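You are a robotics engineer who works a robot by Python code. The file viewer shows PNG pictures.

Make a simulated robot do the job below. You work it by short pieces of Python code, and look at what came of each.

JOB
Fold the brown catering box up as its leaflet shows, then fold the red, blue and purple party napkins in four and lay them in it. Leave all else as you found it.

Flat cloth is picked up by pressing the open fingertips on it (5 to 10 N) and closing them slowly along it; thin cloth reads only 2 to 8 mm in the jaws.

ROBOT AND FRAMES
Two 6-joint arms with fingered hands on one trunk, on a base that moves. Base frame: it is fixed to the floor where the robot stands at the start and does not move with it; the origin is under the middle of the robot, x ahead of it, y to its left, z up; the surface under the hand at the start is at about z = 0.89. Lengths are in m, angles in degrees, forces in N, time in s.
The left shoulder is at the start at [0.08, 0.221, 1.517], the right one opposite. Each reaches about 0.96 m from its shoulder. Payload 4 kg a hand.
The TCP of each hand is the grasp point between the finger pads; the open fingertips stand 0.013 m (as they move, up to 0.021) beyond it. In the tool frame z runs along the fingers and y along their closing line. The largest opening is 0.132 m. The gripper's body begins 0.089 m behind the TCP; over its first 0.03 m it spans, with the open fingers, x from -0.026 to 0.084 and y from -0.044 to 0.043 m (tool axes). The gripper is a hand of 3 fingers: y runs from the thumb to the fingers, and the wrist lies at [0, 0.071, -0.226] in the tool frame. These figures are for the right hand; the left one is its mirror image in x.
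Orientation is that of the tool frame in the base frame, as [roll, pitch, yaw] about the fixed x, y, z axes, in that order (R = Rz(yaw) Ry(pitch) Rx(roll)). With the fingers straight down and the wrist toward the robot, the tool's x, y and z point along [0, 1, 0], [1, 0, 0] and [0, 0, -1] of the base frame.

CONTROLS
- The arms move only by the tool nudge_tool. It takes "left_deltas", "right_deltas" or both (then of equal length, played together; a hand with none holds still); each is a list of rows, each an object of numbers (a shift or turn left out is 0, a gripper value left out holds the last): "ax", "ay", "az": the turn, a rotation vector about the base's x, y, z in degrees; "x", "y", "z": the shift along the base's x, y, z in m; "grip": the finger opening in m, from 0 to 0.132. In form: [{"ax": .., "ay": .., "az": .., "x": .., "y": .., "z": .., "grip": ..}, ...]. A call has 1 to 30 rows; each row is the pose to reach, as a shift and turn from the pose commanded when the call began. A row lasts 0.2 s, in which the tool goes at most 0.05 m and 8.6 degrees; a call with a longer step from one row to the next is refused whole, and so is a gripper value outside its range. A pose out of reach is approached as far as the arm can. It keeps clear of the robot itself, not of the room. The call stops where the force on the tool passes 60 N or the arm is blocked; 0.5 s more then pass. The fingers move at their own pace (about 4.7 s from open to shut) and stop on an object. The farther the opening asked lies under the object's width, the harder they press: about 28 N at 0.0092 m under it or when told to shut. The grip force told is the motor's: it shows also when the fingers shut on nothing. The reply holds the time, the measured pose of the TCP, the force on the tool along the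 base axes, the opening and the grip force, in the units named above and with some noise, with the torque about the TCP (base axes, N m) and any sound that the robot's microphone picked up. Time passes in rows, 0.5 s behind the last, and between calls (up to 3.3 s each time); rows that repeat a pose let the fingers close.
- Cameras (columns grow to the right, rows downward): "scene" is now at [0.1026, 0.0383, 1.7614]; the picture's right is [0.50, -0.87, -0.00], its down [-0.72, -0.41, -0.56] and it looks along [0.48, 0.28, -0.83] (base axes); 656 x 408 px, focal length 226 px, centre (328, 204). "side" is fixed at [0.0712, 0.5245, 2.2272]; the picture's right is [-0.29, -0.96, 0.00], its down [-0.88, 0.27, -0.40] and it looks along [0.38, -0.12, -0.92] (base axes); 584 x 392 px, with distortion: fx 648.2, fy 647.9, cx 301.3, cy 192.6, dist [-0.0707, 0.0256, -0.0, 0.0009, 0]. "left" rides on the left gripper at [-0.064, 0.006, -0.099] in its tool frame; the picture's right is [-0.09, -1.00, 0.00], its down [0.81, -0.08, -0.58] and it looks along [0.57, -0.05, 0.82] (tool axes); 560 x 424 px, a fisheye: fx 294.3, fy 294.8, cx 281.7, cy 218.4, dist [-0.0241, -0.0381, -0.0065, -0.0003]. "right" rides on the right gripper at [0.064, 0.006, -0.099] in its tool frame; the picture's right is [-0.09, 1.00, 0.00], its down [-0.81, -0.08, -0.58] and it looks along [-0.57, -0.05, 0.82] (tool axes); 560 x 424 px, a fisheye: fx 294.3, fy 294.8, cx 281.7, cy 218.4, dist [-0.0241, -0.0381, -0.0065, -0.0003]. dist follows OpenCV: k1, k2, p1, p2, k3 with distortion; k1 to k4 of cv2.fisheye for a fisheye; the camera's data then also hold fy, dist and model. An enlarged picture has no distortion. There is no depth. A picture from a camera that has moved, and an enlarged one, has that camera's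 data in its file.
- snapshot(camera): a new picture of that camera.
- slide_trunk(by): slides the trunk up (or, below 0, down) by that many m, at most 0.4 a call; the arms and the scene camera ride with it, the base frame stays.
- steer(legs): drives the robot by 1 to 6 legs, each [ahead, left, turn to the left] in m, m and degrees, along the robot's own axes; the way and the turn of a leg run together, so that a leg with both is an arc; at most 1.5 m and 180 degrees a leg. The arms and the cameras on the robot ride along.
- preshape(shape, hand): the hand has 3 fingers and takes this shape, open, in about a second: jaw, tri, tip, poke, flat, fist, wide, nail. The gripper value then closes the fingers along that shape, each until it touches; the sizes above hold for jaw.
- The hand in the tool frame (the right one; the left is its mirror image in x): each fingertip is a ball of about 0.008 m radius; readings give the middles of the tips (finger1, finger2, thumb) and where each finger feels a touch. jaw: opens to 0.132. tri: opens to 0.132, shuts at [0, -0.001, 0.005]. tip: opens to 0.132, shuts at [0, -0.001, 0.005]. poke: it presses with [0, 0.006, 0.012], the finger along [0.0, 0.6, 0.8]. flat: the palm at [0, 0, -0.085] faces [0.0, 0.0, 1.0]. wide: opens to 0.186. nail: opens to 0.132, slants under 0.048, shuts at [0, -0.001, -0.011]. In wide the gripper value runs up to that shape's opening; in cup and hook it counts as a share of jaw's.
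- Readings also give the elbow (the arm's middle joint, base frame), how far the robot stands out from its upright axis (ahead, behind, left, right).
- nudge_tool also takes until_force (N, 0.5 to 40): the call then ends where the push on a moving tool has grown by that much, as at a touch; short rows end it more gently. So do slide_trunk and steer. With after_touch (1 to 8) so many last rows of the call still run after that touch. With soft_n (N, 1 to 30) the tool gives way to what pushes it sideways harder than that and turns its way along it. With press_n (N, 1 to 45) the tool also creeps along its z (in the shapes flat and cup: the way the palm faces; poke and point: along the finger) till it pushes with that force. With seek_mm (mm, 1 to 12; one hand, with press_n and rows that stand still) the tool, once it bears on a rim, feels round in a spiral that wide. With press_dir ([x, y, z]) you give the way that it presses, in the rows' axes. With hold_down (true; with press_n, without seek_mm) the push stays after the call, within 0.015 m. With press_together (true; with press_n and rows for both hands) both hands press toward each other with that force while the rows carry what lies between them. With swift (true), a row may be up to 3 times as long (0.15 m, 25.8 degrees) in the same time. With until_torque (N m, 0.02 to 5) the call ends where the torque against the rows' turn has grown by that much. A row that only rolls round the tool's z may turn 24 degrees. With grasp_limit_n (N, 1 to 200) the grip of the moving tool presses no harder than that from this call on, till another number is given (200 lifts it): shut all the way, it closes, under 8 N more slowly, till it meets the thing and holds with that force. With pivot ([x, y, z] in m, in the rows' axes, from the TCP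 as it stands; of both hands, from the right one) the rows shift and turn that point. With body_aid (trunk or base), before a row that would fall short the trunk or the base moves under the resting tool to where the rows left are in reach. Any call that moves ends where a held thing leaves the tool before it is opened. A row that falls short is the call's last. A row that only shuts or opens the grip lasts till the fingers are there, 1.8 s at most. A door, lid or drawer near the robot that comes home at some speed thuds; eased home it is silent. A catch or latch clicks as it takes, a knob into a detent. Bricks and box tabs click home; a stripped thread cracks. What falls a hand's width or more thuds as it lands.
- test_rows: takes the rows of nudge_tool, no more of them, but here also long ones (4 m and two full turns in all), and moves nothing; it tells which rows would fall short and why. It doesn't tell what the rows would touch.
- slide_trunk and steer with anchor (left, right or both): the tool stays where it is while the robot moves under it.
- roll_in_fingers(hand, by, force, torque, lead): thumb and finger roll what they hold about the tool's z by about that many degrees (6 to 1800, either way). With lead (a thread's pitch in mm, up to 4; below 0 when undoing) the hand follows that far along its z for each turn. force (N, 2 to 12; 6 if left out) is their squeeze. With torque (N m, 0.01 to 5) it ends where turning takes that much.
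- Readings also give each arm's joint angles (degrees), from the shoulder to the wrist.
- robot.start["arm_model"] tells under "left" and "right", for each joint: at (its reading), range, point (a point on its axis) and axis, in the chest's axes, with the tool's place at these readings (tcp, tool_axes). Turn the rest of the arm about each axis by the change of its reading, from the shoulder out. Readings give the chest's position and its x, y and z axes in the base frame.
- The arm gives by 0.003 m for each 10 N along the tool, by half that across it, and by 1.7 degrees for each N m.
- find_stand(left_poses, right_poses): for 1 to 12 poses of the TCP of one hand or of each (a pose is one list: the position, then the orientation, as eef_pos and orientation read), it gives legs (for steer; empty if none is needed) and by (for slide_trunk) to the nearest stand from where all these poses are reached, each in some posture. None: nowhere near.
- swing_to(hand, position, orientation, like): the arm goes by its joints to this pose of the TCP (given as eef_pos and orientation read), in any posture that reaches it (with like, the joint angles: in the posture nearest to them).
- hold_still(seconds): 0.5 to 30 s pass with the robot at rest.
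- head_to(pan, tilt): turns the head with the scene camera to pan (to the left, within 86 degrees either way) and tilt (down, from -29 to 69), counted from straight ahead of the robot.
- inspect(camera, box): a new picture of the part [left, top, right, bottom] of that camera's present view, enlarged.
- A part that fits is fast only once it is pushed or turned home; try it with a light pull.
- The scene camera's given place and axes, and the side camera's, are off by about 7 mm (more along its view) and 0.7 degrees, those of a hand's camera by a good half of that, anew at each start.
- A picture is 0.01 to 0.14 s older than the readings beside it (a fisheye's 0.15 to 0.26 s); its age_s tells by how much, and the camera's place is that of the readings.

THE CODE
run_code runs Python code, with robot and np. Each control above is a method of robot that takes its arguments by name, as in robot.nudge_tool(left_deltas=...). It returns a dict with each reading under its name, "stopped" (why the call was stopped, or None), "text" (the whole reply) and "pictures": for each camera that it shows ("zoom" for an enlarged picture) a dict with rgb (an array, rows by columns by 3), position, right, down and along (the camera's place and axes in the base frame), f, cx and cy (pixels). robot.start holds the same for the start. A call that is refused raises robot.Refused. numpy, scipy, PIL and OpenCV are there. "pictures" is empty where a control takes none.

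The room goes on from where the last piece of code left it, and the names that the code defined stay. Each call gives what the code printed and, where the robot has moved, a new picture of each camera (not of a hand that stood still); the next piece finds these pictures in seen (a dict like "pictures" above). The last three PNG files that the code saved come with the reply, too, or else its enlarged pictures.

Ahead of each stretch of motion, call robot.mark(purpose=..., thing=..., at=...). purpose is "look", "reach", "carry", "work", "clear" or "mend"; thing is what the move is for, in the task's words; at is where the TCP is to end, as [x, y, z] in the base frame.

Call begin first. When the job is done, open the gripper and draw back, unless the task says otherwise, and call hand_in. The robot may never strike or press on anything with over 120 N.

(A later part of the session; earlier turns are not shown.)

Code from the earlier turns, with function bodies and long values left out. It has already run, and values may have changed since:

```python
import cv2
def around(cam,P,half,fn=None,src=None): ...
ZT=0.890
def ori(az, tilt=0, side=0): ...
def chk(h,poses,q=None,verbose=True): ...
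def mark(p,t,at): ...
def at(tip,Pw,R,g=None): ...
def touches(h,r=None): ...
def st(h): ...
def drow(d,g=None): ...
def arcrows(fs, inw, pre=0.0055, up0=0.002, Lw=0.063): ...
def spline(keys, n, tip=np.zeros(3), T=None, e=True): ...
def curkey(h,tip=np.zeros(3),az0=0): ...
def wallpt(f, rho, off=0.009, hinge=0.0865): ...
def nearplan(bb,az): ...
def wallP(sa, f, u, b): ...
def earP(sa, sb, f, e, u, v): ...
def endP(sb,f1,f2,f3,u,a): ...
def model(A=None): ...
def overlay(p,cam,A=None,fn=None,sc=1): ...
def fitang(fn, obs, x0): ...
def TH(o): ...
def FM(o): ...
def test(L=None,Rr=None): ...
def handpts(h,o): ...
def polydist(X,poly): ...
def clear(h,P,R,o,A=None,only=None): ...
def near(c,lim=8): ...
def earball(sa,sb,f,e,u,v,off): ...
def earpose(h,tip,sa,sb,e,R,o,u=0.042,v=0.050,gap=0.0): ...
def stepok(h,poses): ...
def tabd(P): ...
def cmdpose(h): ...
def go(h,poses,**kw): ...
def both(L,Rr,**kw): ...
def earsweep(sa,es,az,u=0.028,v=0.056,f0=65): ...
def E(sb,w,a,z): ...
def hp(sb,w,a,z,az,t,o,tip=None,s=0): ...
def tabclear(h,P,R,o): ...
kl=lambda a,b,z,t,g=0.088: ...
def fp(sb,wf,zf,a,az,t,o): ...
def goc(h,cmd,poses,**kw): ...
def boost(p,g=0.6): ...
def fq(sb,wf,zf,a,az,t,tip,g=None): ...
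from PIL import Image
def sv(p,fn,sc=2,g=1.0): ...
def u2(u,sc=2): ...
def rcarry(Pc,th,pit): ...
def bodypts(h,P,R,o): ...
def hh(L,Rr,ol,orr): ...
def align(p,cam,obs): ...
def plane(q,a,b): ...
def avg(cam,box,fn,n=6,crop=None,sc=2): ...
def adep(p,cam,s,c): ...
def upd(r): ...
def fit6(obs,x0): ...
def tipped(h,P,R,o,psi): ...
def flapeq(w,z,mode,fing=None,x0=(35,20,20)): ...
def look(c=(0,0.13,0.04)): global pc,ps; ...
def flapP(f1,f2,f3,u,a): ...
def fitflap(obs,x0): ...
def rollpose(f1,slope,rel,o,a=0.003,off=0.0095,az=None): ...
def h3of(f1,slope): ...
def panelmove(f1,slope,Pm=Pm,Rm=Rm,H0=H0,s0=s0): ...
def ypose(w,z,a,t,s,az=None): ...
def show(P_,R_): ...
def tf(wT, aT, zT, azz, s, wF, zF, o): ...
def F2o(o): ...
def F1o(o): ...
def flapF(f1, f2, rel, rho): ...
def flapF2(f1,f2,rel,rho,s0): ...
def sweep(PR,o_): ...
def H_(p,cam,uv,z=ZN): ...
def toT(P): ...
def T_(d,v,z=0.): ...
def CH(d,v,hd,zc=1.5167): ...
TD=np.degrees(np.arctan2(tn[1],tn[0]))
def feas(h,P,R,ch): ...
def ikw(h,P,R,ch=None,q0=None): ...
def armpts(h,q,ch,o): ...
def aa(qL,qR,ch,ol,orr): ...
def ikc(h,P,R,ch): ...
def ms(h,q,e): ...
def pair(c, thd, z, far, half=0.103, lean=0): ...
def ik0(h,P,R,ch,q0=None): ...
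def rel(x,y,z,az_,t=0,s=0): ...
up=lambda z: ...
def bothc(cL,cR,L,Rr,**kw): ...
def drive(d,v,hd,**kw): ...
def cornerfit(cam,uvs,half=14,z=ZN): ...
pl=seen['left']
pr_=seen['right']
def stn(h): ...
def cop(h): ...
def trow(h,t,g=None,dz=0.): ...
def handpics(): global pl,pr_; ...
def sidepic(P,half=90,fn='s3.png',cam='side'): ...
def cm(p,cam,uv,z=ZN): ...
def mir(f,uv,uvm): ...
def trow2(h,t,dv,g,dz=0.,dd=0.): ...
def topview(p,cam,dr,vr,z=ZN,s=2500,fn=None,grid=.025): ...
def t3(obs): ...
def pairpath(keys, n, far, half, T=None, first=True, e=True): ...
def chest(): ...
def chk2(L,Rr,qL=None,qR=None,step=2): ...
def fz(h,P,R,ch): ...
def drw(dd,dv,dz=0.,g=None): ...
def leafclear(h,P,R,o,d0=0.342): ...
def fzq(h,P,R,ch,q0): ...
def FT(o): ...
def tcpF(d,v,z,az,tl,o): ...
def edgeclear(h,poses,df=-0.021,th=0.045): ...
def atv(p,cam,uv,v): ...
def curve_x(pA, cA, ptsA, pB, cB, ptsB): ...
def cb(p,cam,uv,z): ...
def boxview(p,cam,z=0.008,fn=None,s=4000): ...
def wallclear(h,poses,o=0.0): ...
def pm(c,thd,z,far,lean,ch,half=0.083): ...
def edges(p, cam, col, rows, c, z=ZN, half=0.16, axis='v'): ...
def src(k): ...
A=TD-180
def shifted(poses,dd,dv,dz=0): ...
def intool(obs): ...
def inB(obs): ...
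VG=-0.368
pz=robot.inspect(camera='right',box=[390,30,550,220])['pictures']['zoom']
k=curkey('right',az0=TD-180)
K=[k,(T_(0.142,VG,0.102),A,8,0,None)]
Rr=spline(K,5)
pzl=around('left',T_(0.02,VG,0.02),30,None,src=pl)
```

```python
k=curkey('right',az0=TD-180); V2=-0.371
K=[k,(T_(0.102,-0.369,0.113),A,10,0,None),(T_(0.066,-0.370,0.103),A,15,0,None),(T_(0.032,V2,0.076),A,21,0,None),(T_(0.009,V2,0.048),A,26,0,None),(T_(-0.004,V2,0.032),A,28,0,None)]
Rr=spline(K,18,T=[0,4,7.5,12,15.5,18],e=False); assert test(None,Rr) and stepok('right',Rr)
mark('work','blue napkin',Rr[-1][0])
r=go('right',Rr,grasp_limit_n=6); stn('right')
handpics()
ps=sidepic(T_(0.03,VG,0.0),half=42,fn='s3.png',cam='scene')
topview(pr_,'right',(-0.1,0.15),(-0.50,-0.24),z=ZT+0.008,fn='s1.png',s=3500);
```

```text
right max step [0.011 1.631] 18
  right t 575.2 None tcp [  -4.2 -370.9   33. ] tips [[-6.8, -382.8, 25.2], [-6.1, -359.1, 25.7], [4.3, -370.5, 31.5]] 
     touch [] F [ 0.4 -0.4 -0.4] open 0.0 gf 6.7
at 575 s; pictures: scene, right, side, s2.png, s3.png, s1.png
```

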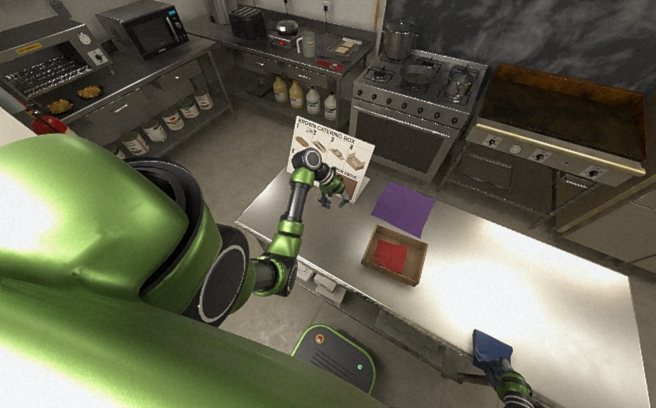

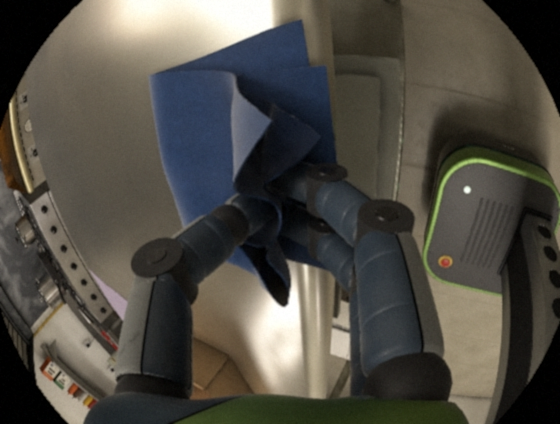

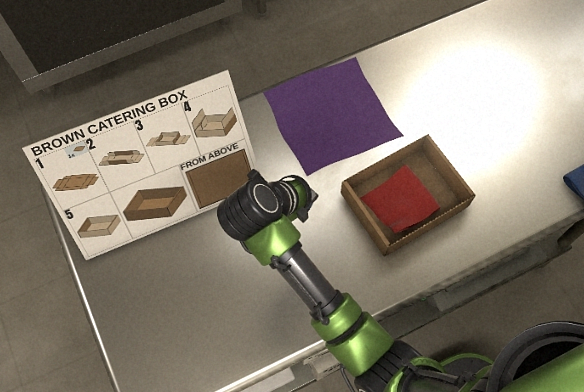

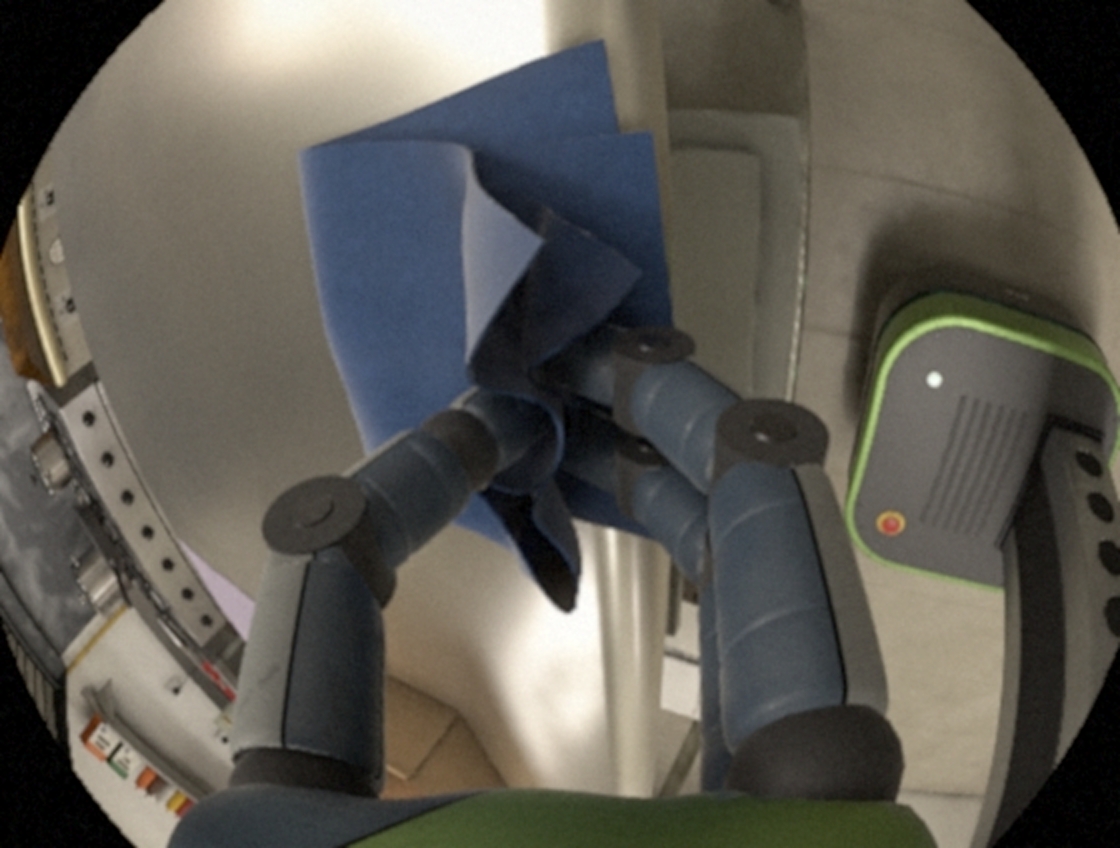

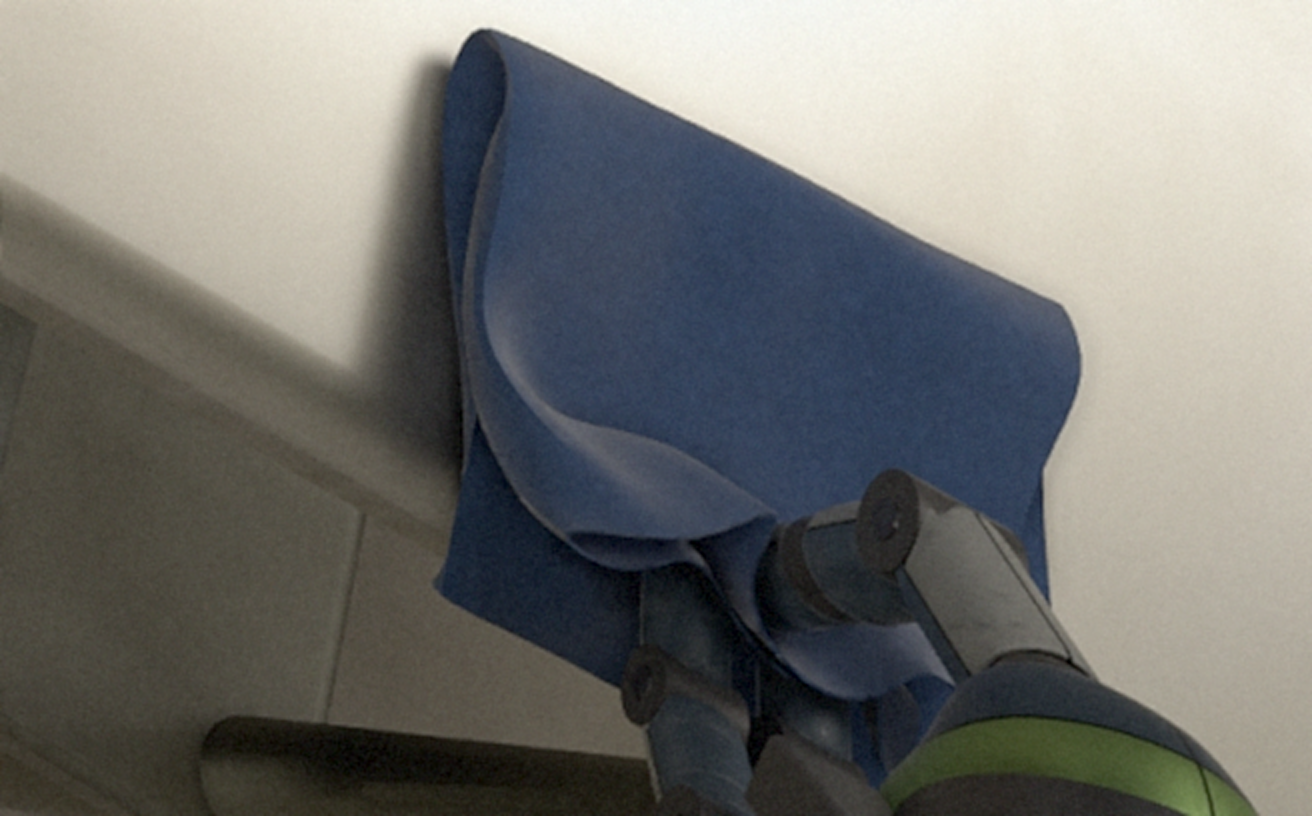

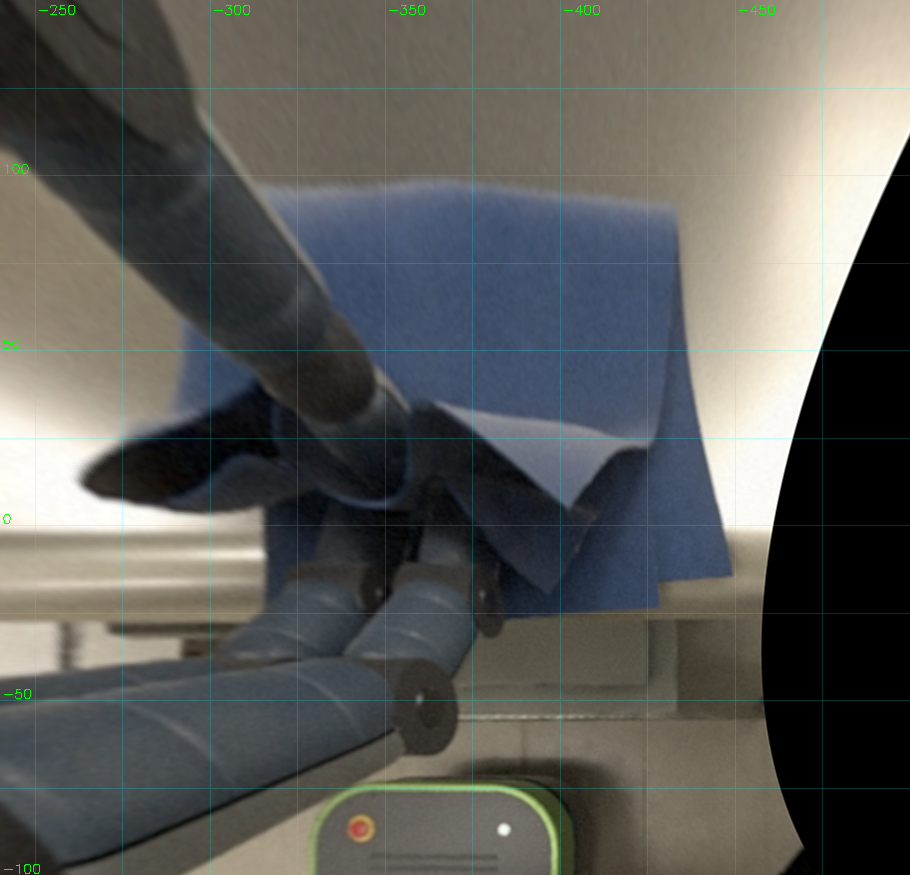

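```python
path=[(-0.010,0.024,28,0.005),(-0.016,0.023,27,0.011),(-0.023,0.022,25,0.017),(-0.030,0.022,22,0.023),(-0.036,0.023,19,0.029),(-0.040,0.024,16,0.035),(-0.043,0.025,13,0.041),(-0.045,0.026,10,0.047),(-0.046,0.026,7,0.053),(-0.047,0.026,4,0.059),(-0.047,0.026,1,0.064)]
Rr=[(tcpF(d,V2,z,A,tl,o),ori(A,tl),o) for d,z,tl,o in path]
print([(1000*toT(P+R@np.array([0,-g/2-0.008,0.004]))).round(0)[[0,2]].tolist() for P,R,g in Rr])
assert test(None,Rr) and stepok('right',Rr); chk('right',Rr)
mark('clear','blue napkin',Rr[-1][0])
r=go('right',Rr); stn('right')
handpics()
ps=sidepic(T_(0.03,VG,0.0),half=42,fn='s3.png',cam='scene')
topview(pr_,'right',(-0.1,0.15),(-0.50,-0.24),z=ZT+0.006,fn='s1.png',s=3500);
```

```text
[[8.0, 35.0], [8.0, 36.0], [6.0, 37.0], [6.0, 38.0], [6.0, 39.0], [9.0, 39.0], [12.0, 39.0], [17.0, 38.0], [22.0, 35.0], [28.0, 32.0], [33.0, 28.0]]
right max step [0.004 3.   ] 11
right bad [] min margin 43.0 end [ 48. -13.  99.  34. -60. 122.]
  right t 578.1 None tcp [  -7.1 -370.6   30.9] tips [[-46.6, -382.5, 25.5], [-46.1, -358.7, 25.5], [33.7, -370.9, 28.1]] 
     touch [] F [ 0.1 -0.5 -0.4] open 0.0632 gf 0.0
at 578 s; pictures: scene, right, side, s2.png, s3.png, s1.png
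```

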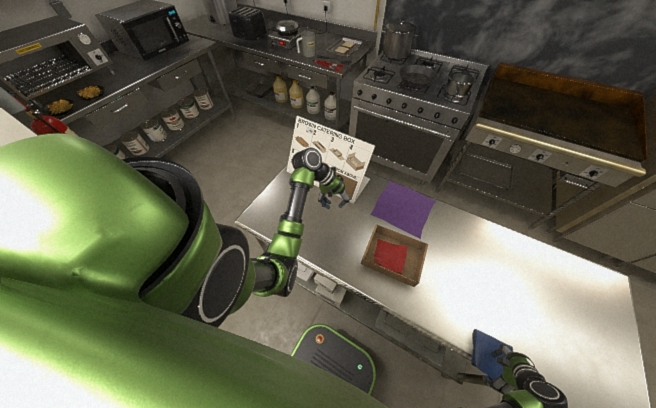

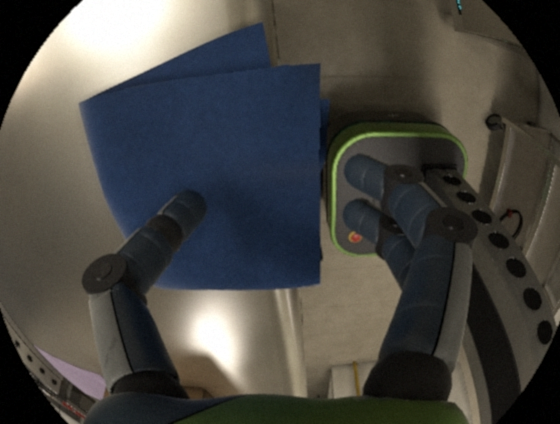

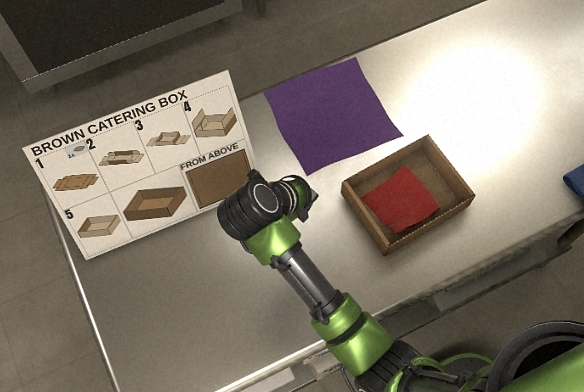

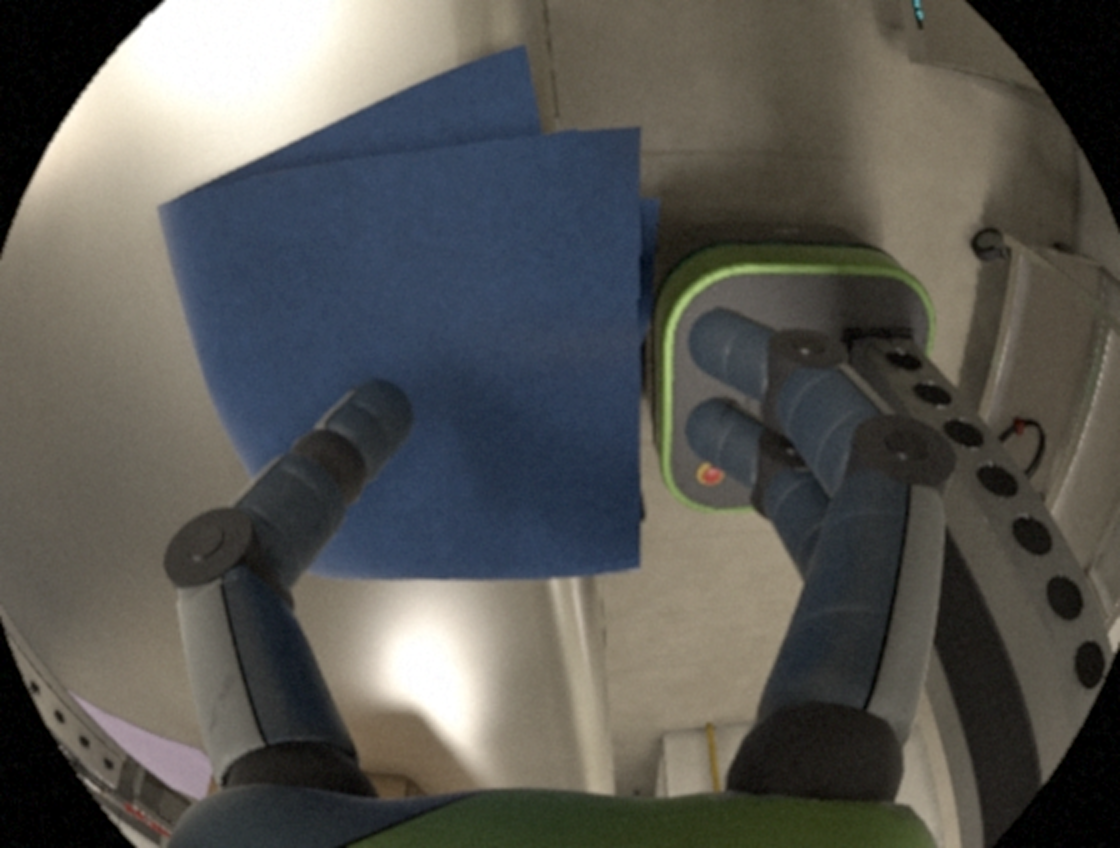

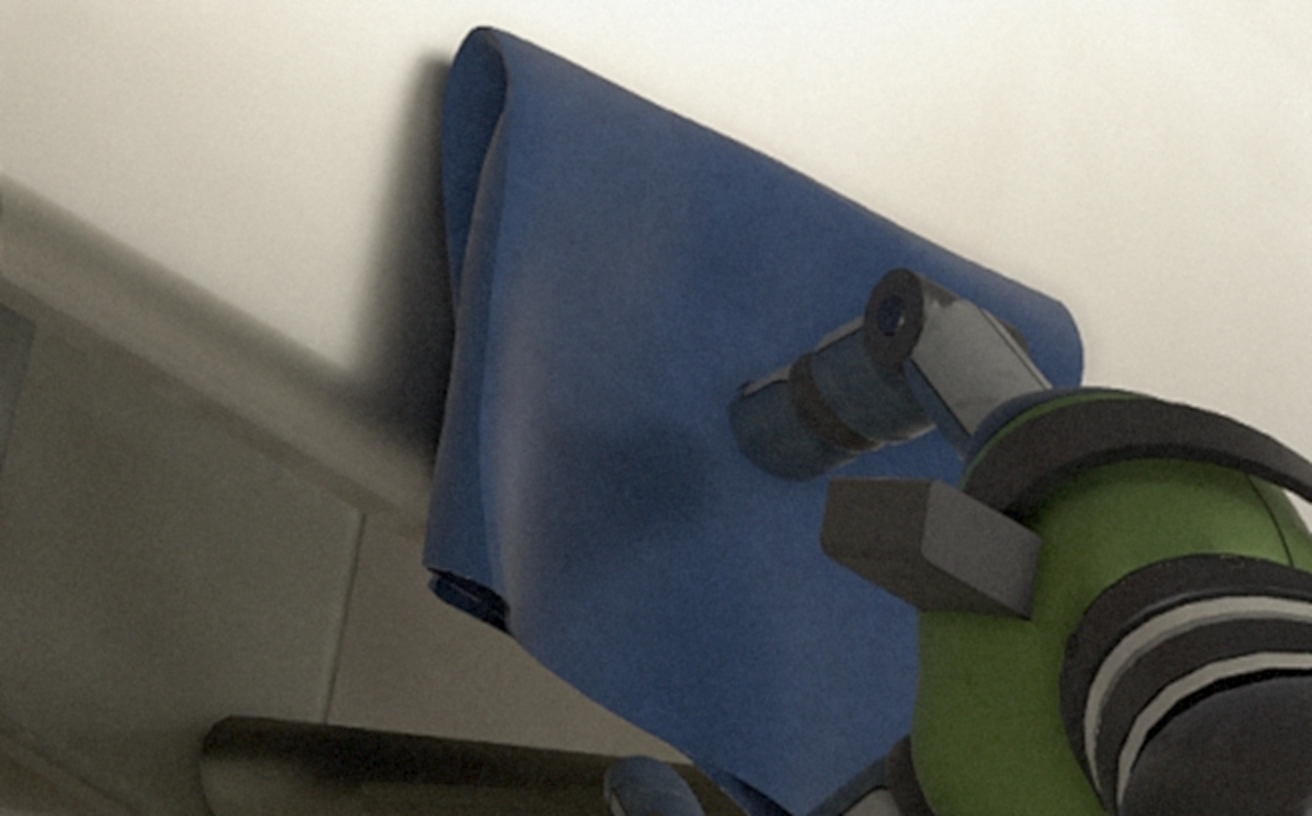

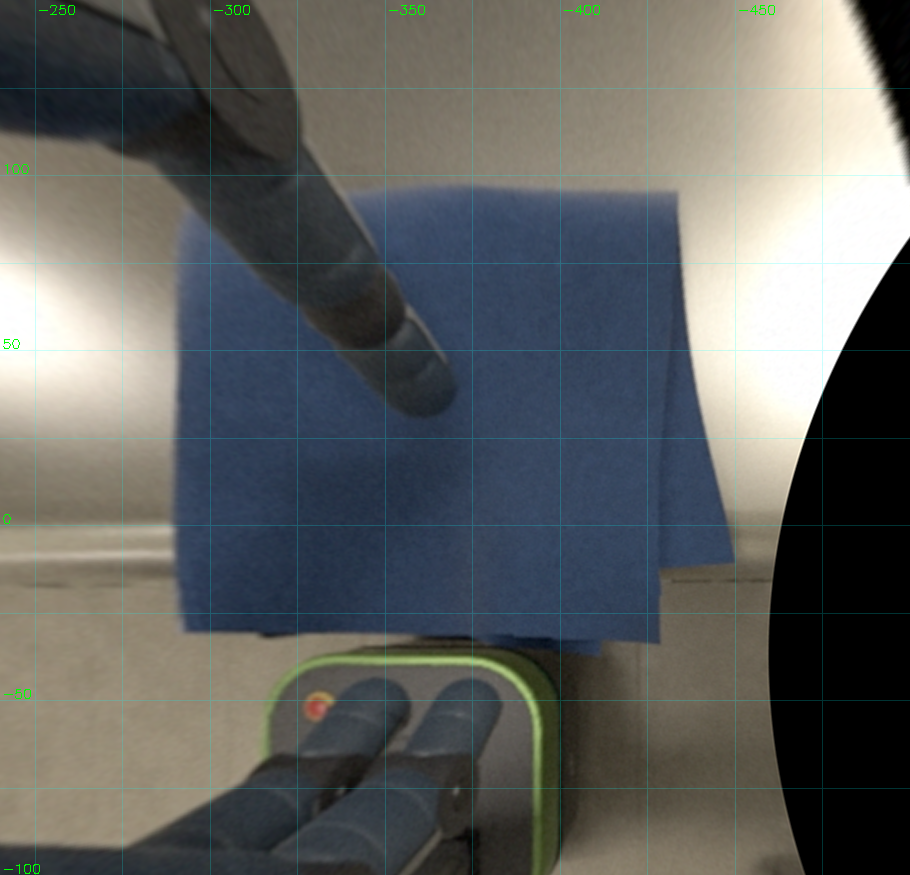

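```python
print('top fold corner',t3([(pr_,'right',(639,567)),(ps,'scene',(425,568))]))
print('bottom fold corner',t3([(pr_,'right',(644,518)),(ps,'scene',(436,590))]))
print('far left top',t3([(pr_,'right',(161,208)),(ps,'scene',(1062,303))]))
for uv,z in (((640,127),0.003),((659,200),-0.002),((526,45),0.001)): print(uv,cm(pr_,'right',uv,ZT+z))
ps2=sidepic(T_(0.02,-0.32,0.01),half=24,fn='s1.png',cam='scene')
psd=sidepic(T_(0.04,-0.31,0.01),half=28,fn='s2.png',cam='side')
pzl=around('left',T_(0.03,-0.33,0.01),18,None,src=pl); Image.fromarray(cv2.resize(boost(pzl,0.7),None,fx=2,fy=2,interpolation=cv2.INTER_CUBIC)).save('s3.png')
```

```text
top fold corner (array([ -29.7, -312. ,   23.1]), [[2.0, -0.7], [0.2, -4.3]])
bottom fold corner (array([ -30.9, -320.2,   11.6]), [[-2.0, 0.6], [-0.1, 2.3]])
far left top (array([  95.4, -432.9,    5.4]), [[-2.8, -0.3], [-4.1, 0.9]])
(640, 127) [ -34.1 -428.1]
(659, 200) [ -38.2 -409.2]
(526, 45) [ -10.6 -450.1]
at 578 s; pictures: s1.png, s2.png, s3.png
```

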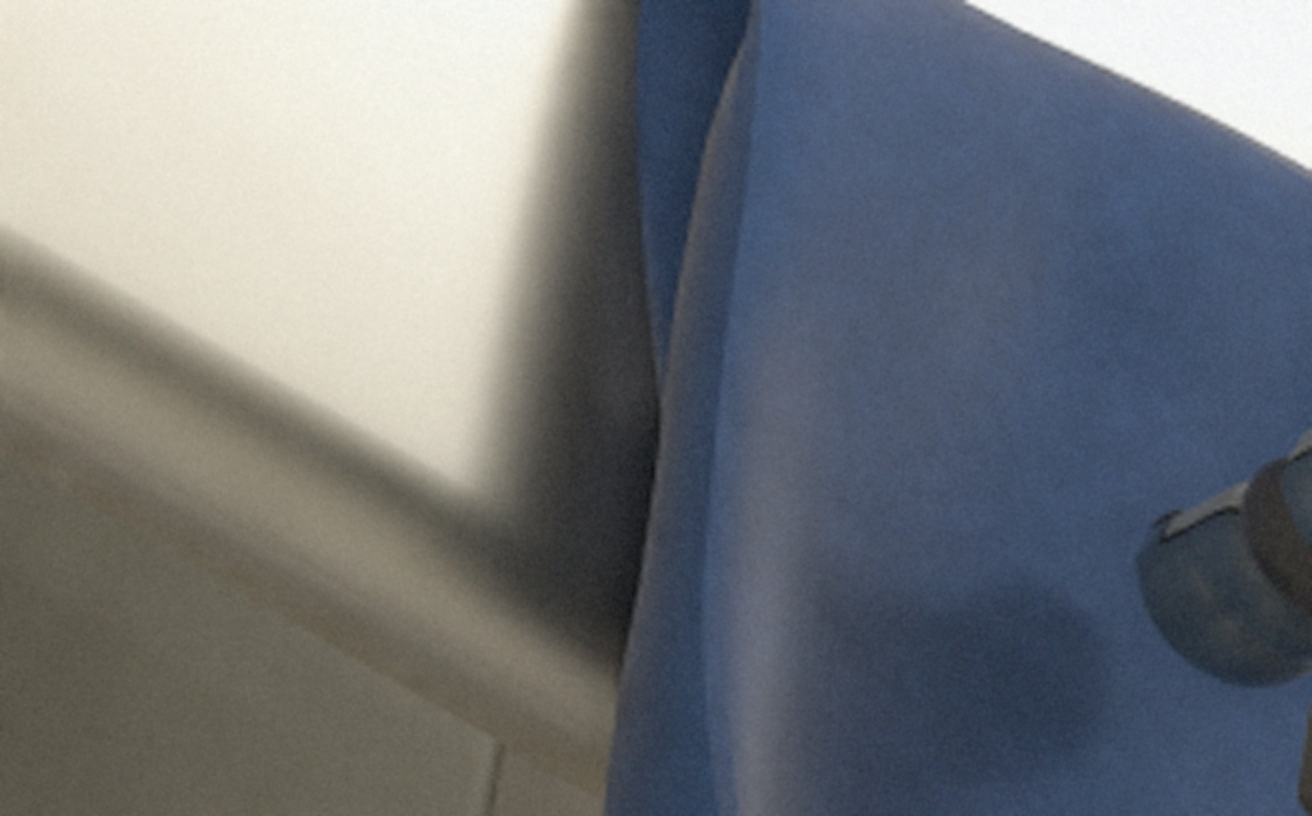

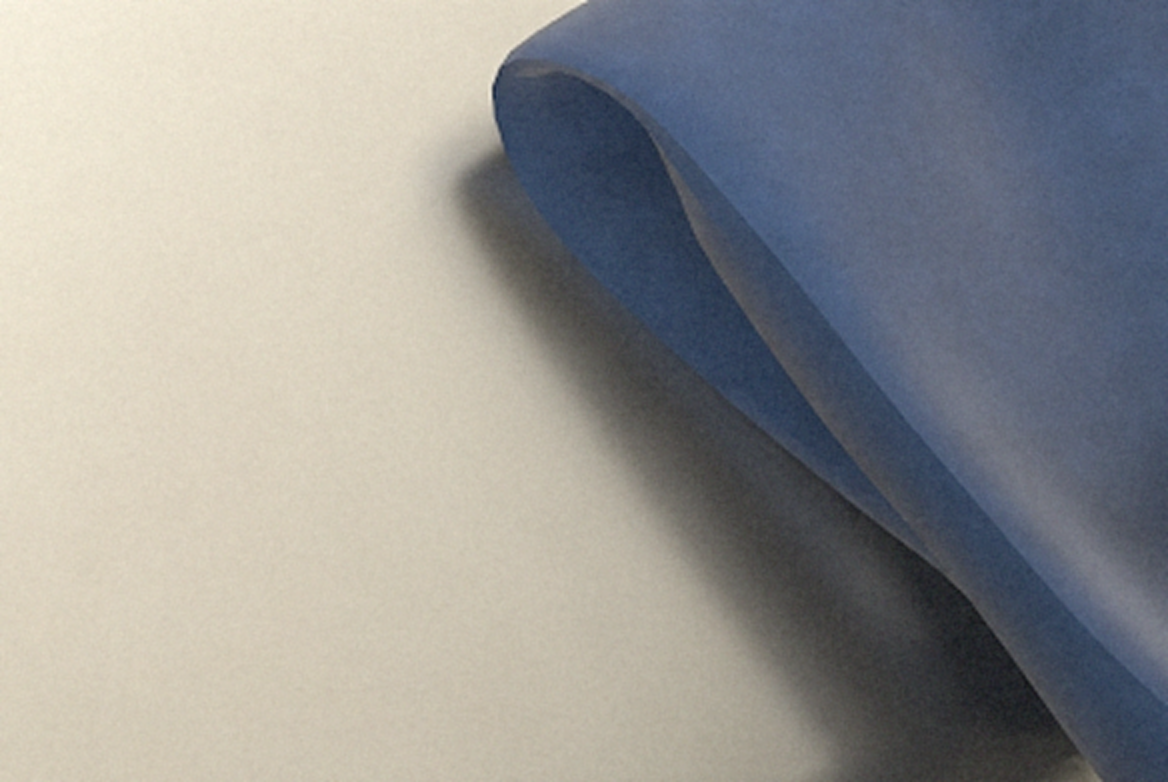

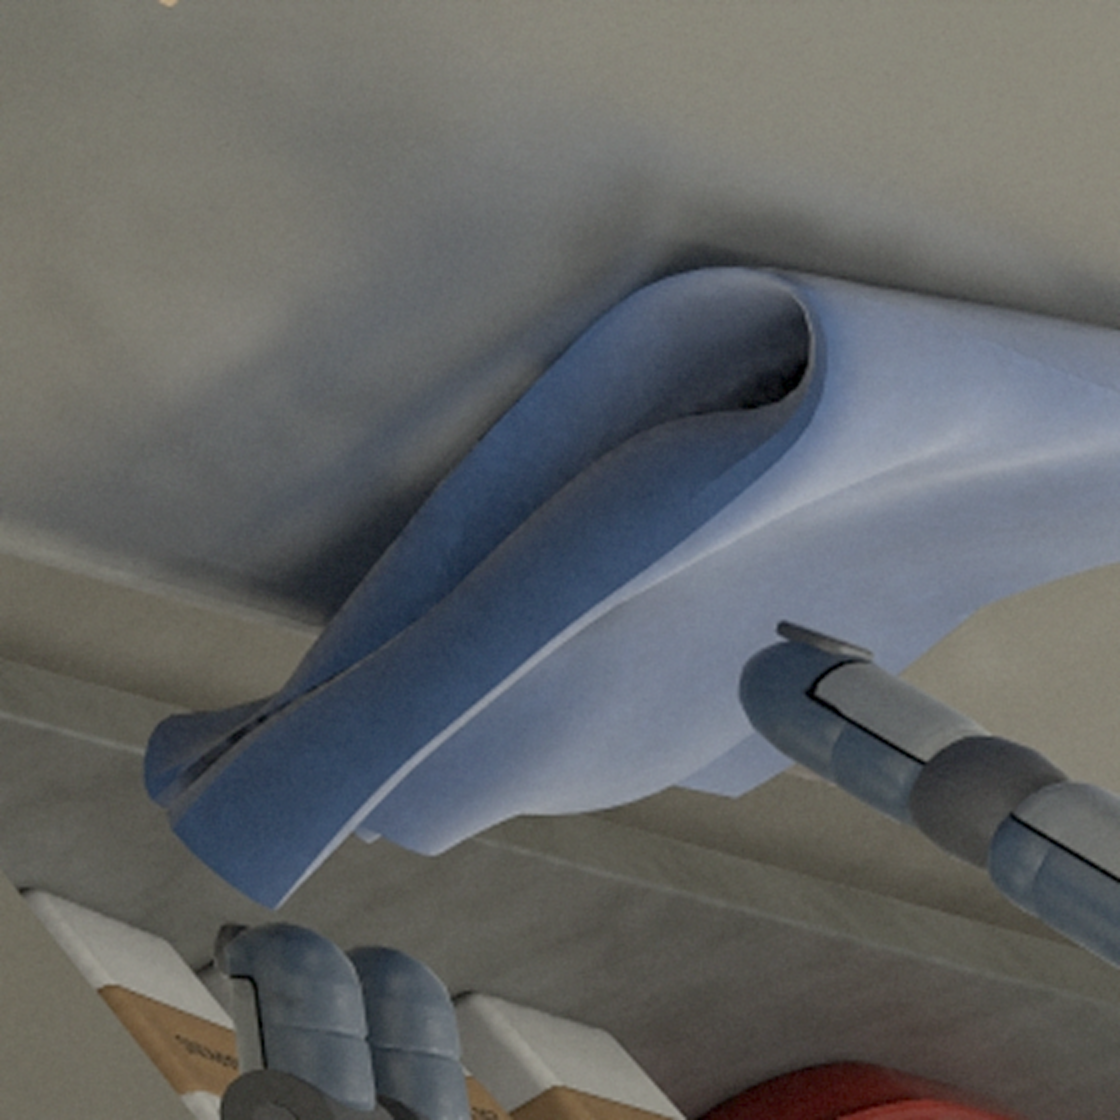

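```python
o=0.064; TH=np.array([0,-o/2-0.008,0.0035])
k=curkey('right',TH,az0=TD-180); print((1000*toT(k[0])).round(1),k[1:4])
K=[k,(T_(0.022,-0.348,0.046),A,0,0,None),(T_(0.009,-0.306,0.048),A,0,0,None),(T_(0.005,-0.293,0.035),A,0,0,None),(T_(0.005,-0.295,0.023),A,0,0,None),(T_(0.005,-0.306,0.0215),A,0,0,None),(T_(0.005,-0.318,0.0215),A,0,0,None)]
Rr=spline(K,14,tip=TH,T=[0,2.2,4.8,6.5,8.2,11,14],e=False)
ok=test(None,Rr) and stepok('right',Rr); chk('right',Rr)
if ok:
    mark('work','blue napkin',Rr[-1][0])
    r=go('right',Rr); stn('right')
    handpics()
    ps=sidepic(T_(0.03,VG,0.0),half=42,fn='s3.png',cam='scene')
    topview(pr_,'right',(-0.1,0.15),(-0.50,-0.24),z=ZT+0.003,fn='s1.png',s=3500);
```

```text
[  32.9 -370.6   28.2] (np.float64(-171.40000000000003), np.float64(1.0999999999999892), np.float64(-1.819450234982404e-16))
right max step [0.019 0.692] 14
right bad [] min margin 37.2 end [ 43. -21. 104.  32. -56. 125.]
  right t 581.4 None tcp [ -34.6 -318.8   25.4] tips [[-74.2, -330.7, 20.8], [-73.7, -306.9, 20.7], [6.2, -319.1, 21.8]] 
     touch [] F [ 0.3 -0.  -0.3] open 0.0632 gf 0.1
at 581 s; pictures: scene, right, side, s2.png, s3.png, s1.png
```

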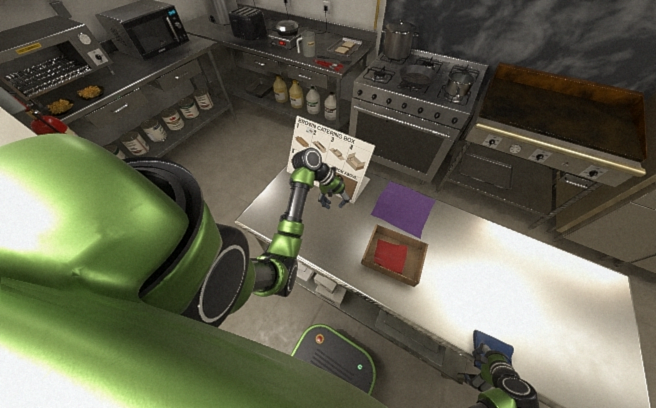

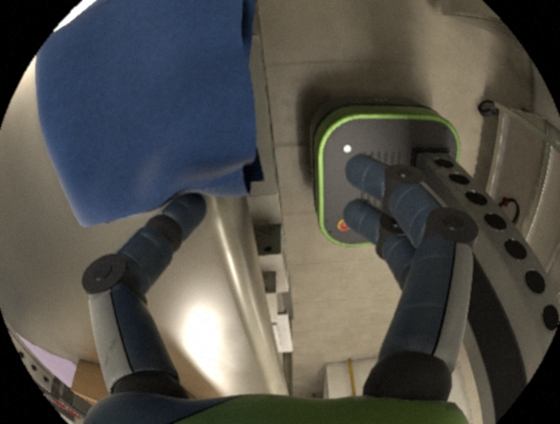

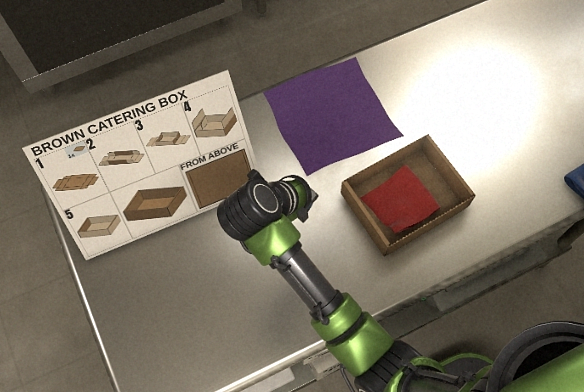

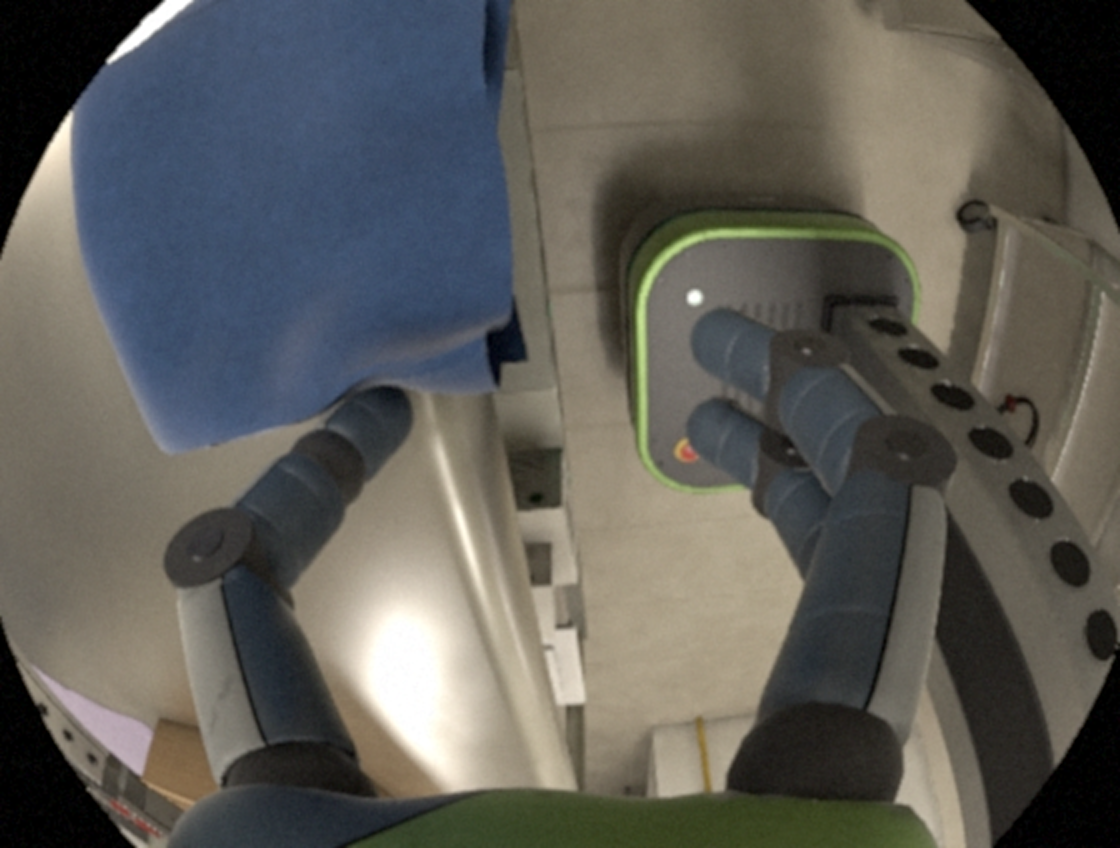

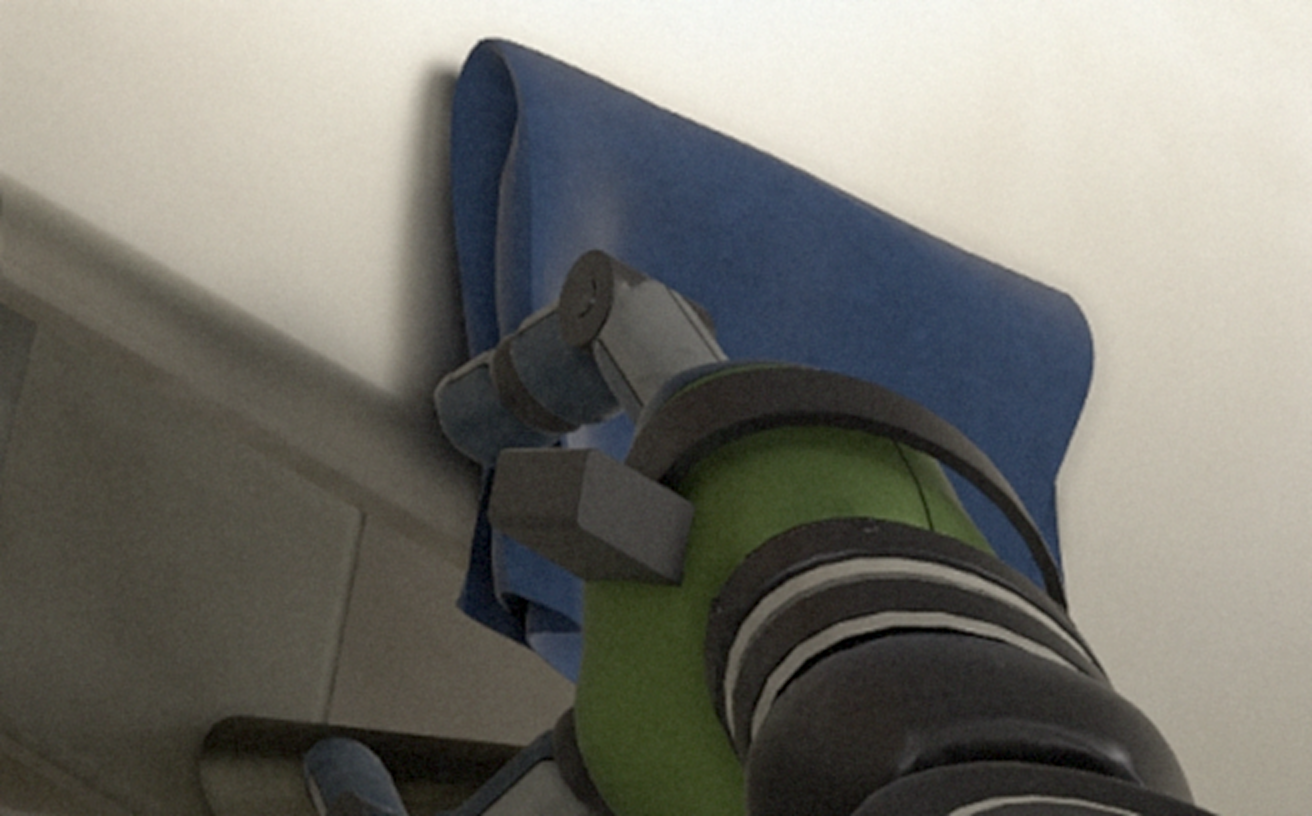

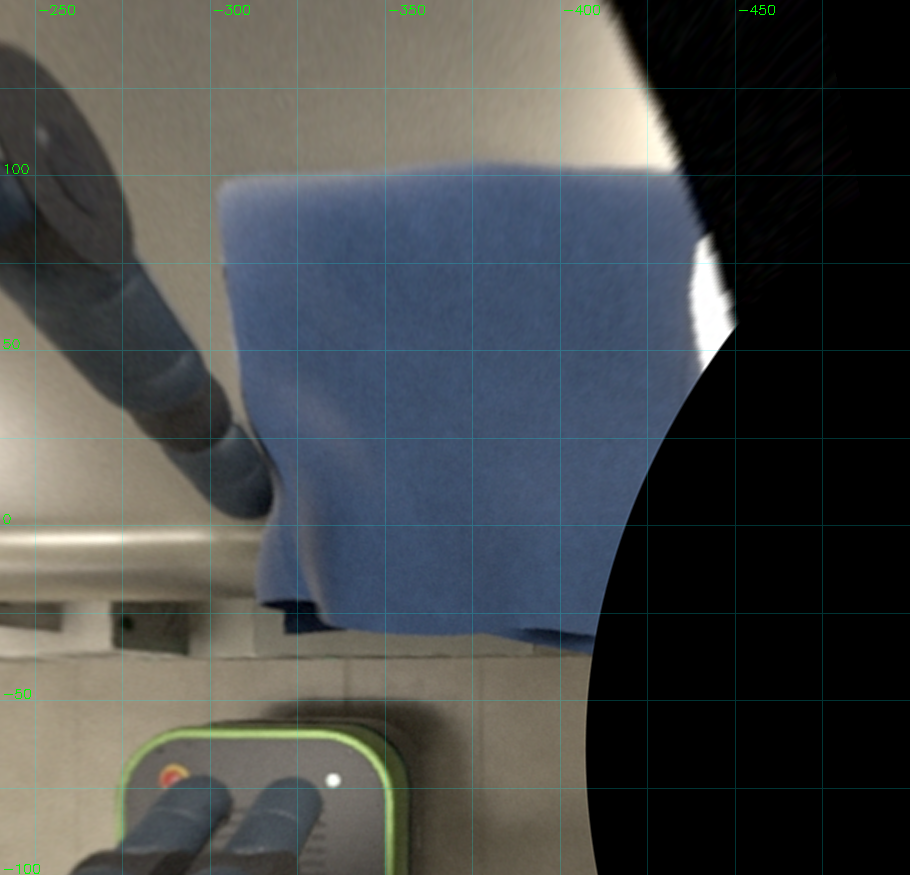

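```python
VG=-0.398
k=curkey('right',TH,az0=TD-180)
P1=T_(0.005,-0.306,0.026)-ori(A,0)@TH; P2=T_(0.003,-0.312,0.052)-ori(A,4)@TH
K=[curkey('right',az0=TD-180),(P1,A,0,0,None),(P2,A,4,0,None),(tcpF(-0.074,-0.355,0.018,A,27,0.058),A,27,0,0.058),(tcpF(-0.068,-0.390,-0.008,A,47,0.05),A,47,0,0.05),(tcpF(-0.056,VG,-0.022,A,55,0.05),A,55,0,0.05)]
Rr=spline(K,17,T=[0,1.6,4,9,13.5,17],e=False)
print([(1000*toT(P+R@np.array([0,-(g or 0.064)/2-0.008,0.004]))).round(0).tolist() for P,R,g in Rr])
ok=test(None,Rr) and stepok('right',Rr); chk('right',Rr)
if ok:
    mark('mend','blue napkin',Rr[-1][0])
    r=go('right',Rr); stn('right')
    handpics()
    ps=sidepic(T_(0.0,-0.385,0.0),half=36,fn='s3.png',cam='scene')
    pz=robot.inspect(camera='right',box=[190,40,400,300])['pictures']['zoom']
    Image.fromarray(cv2.resize(boost(pz,0.6),None,fx=2,fy=2,interpolation=cv2.INTER_CUBIC)).save('s1.png')
```

```text
[[5.0, -308.0, 23.0], [5.0, -306.0, 28.0], [4.0, -308.0, 42.0], [3.0, -312.0, 52.0], [-1.0, -318.0, 52.0], [-2.0, -326.0, 53.0], [-4.0, -336.0, 53.0], [-6.0, -346.0, 53.0], [-9.0, -355.0, 52.0], [-15.0, -364.0, 49.0], [-17.0, -373.0, 47.0], [-20.0, -382.0, 45.0], [-23.0, -388.0, 42.0], [-24.0, -392.0, 40.0], [-24.0, -394.0, 37.0], [-22.0, -397.0, 35.0], [-19.0, -398.0, 33.0]]
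right hand would fall short: row 6, 7 (row 6: the arm would meet the robot's body; short by 0.008 m and 4.0 degrees; another posture of the arm reaches the last pose; with body_aid the robot looks for a place from which the rows are in reach)
right fingertips at the last pose, as now bent (base frame): [[0.36, -0.36, 0.862], [0.357, -0.336, 0.863], [0.404, -0.341, 0.929]]
right bad [] min margin 18.9 end [ 88.  -7.  60.  95. -91.  53.]
at 581 s; pictures: scene, side
```

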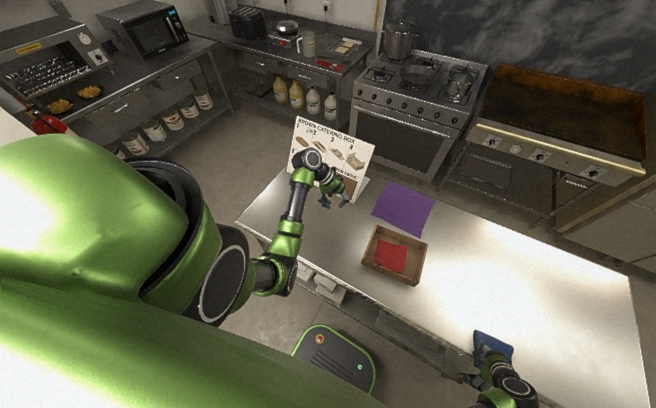

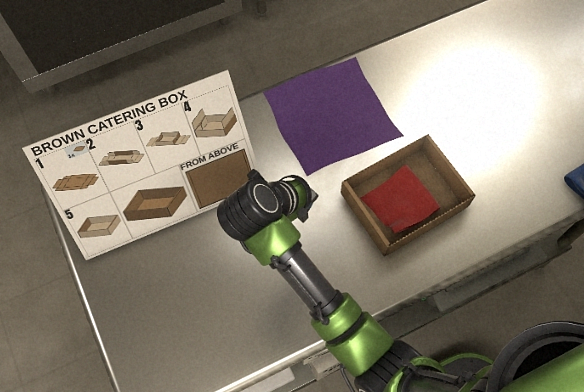

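```python
P2=T_(0.008,-0.314,0.052)-ori(A,0)@TH
K=[curkey('right',az0=TD-180),(P1,A,0,0,None),(P2,A+2,0,0,None),(tcpF(-0.066,-0.368,0.030,A+2,17,0.058),A+2,17,0,0.058),(tcpF(-0.068,-0.394,-0.005,A,44,0.05),A,44,0,0.05),(tcpF(-0.056,VG,-0.022,A,55,0.05),A,55,0,0.05)]
Rr=spline(K,17,T=[0,1.6,4,8.5,13.8,17],e=False)
ok=test(None,Rr) and stepok('right',Rr); chk('right',Rr)
if ok:
    mark('mend','blue napkin',Rr[-1][0])
    r=go('right',Rr); stn('right')
    handpics()
    ps=sidepic(T_(0.0,-0.385,0.0),half=36,fn='s3.png',cam='scene')
    pz=robot.inspect(camera='right',box=[190,60,400,320])['pictures']['zoom']
    Image.fromarray(cv2.resize(boost(pz,0.6),None,fx=2,fy=2,interpolation=cv2.INTER_CUBIC)).save('s1.png')
```

```text
right max step [0.015 5.52 ] 17
right bad [] min margin 19.2 end [ 88.  -7.  60.  95. -91.  53.]
  right t 585.4 None tcp [ -41.4 -398.     8. ] tips [[-56.1, -410.1, -22.2], [-55.3, -386.0, -21.9], [-18.8, -398.2, 33.2]] 
     touch [] F [-0.2 -0.2 -0.9] open 0.0505 gf 0.1
at 585 s; pictures: scene, right, side, s2.png, s3.png, s1.png
```

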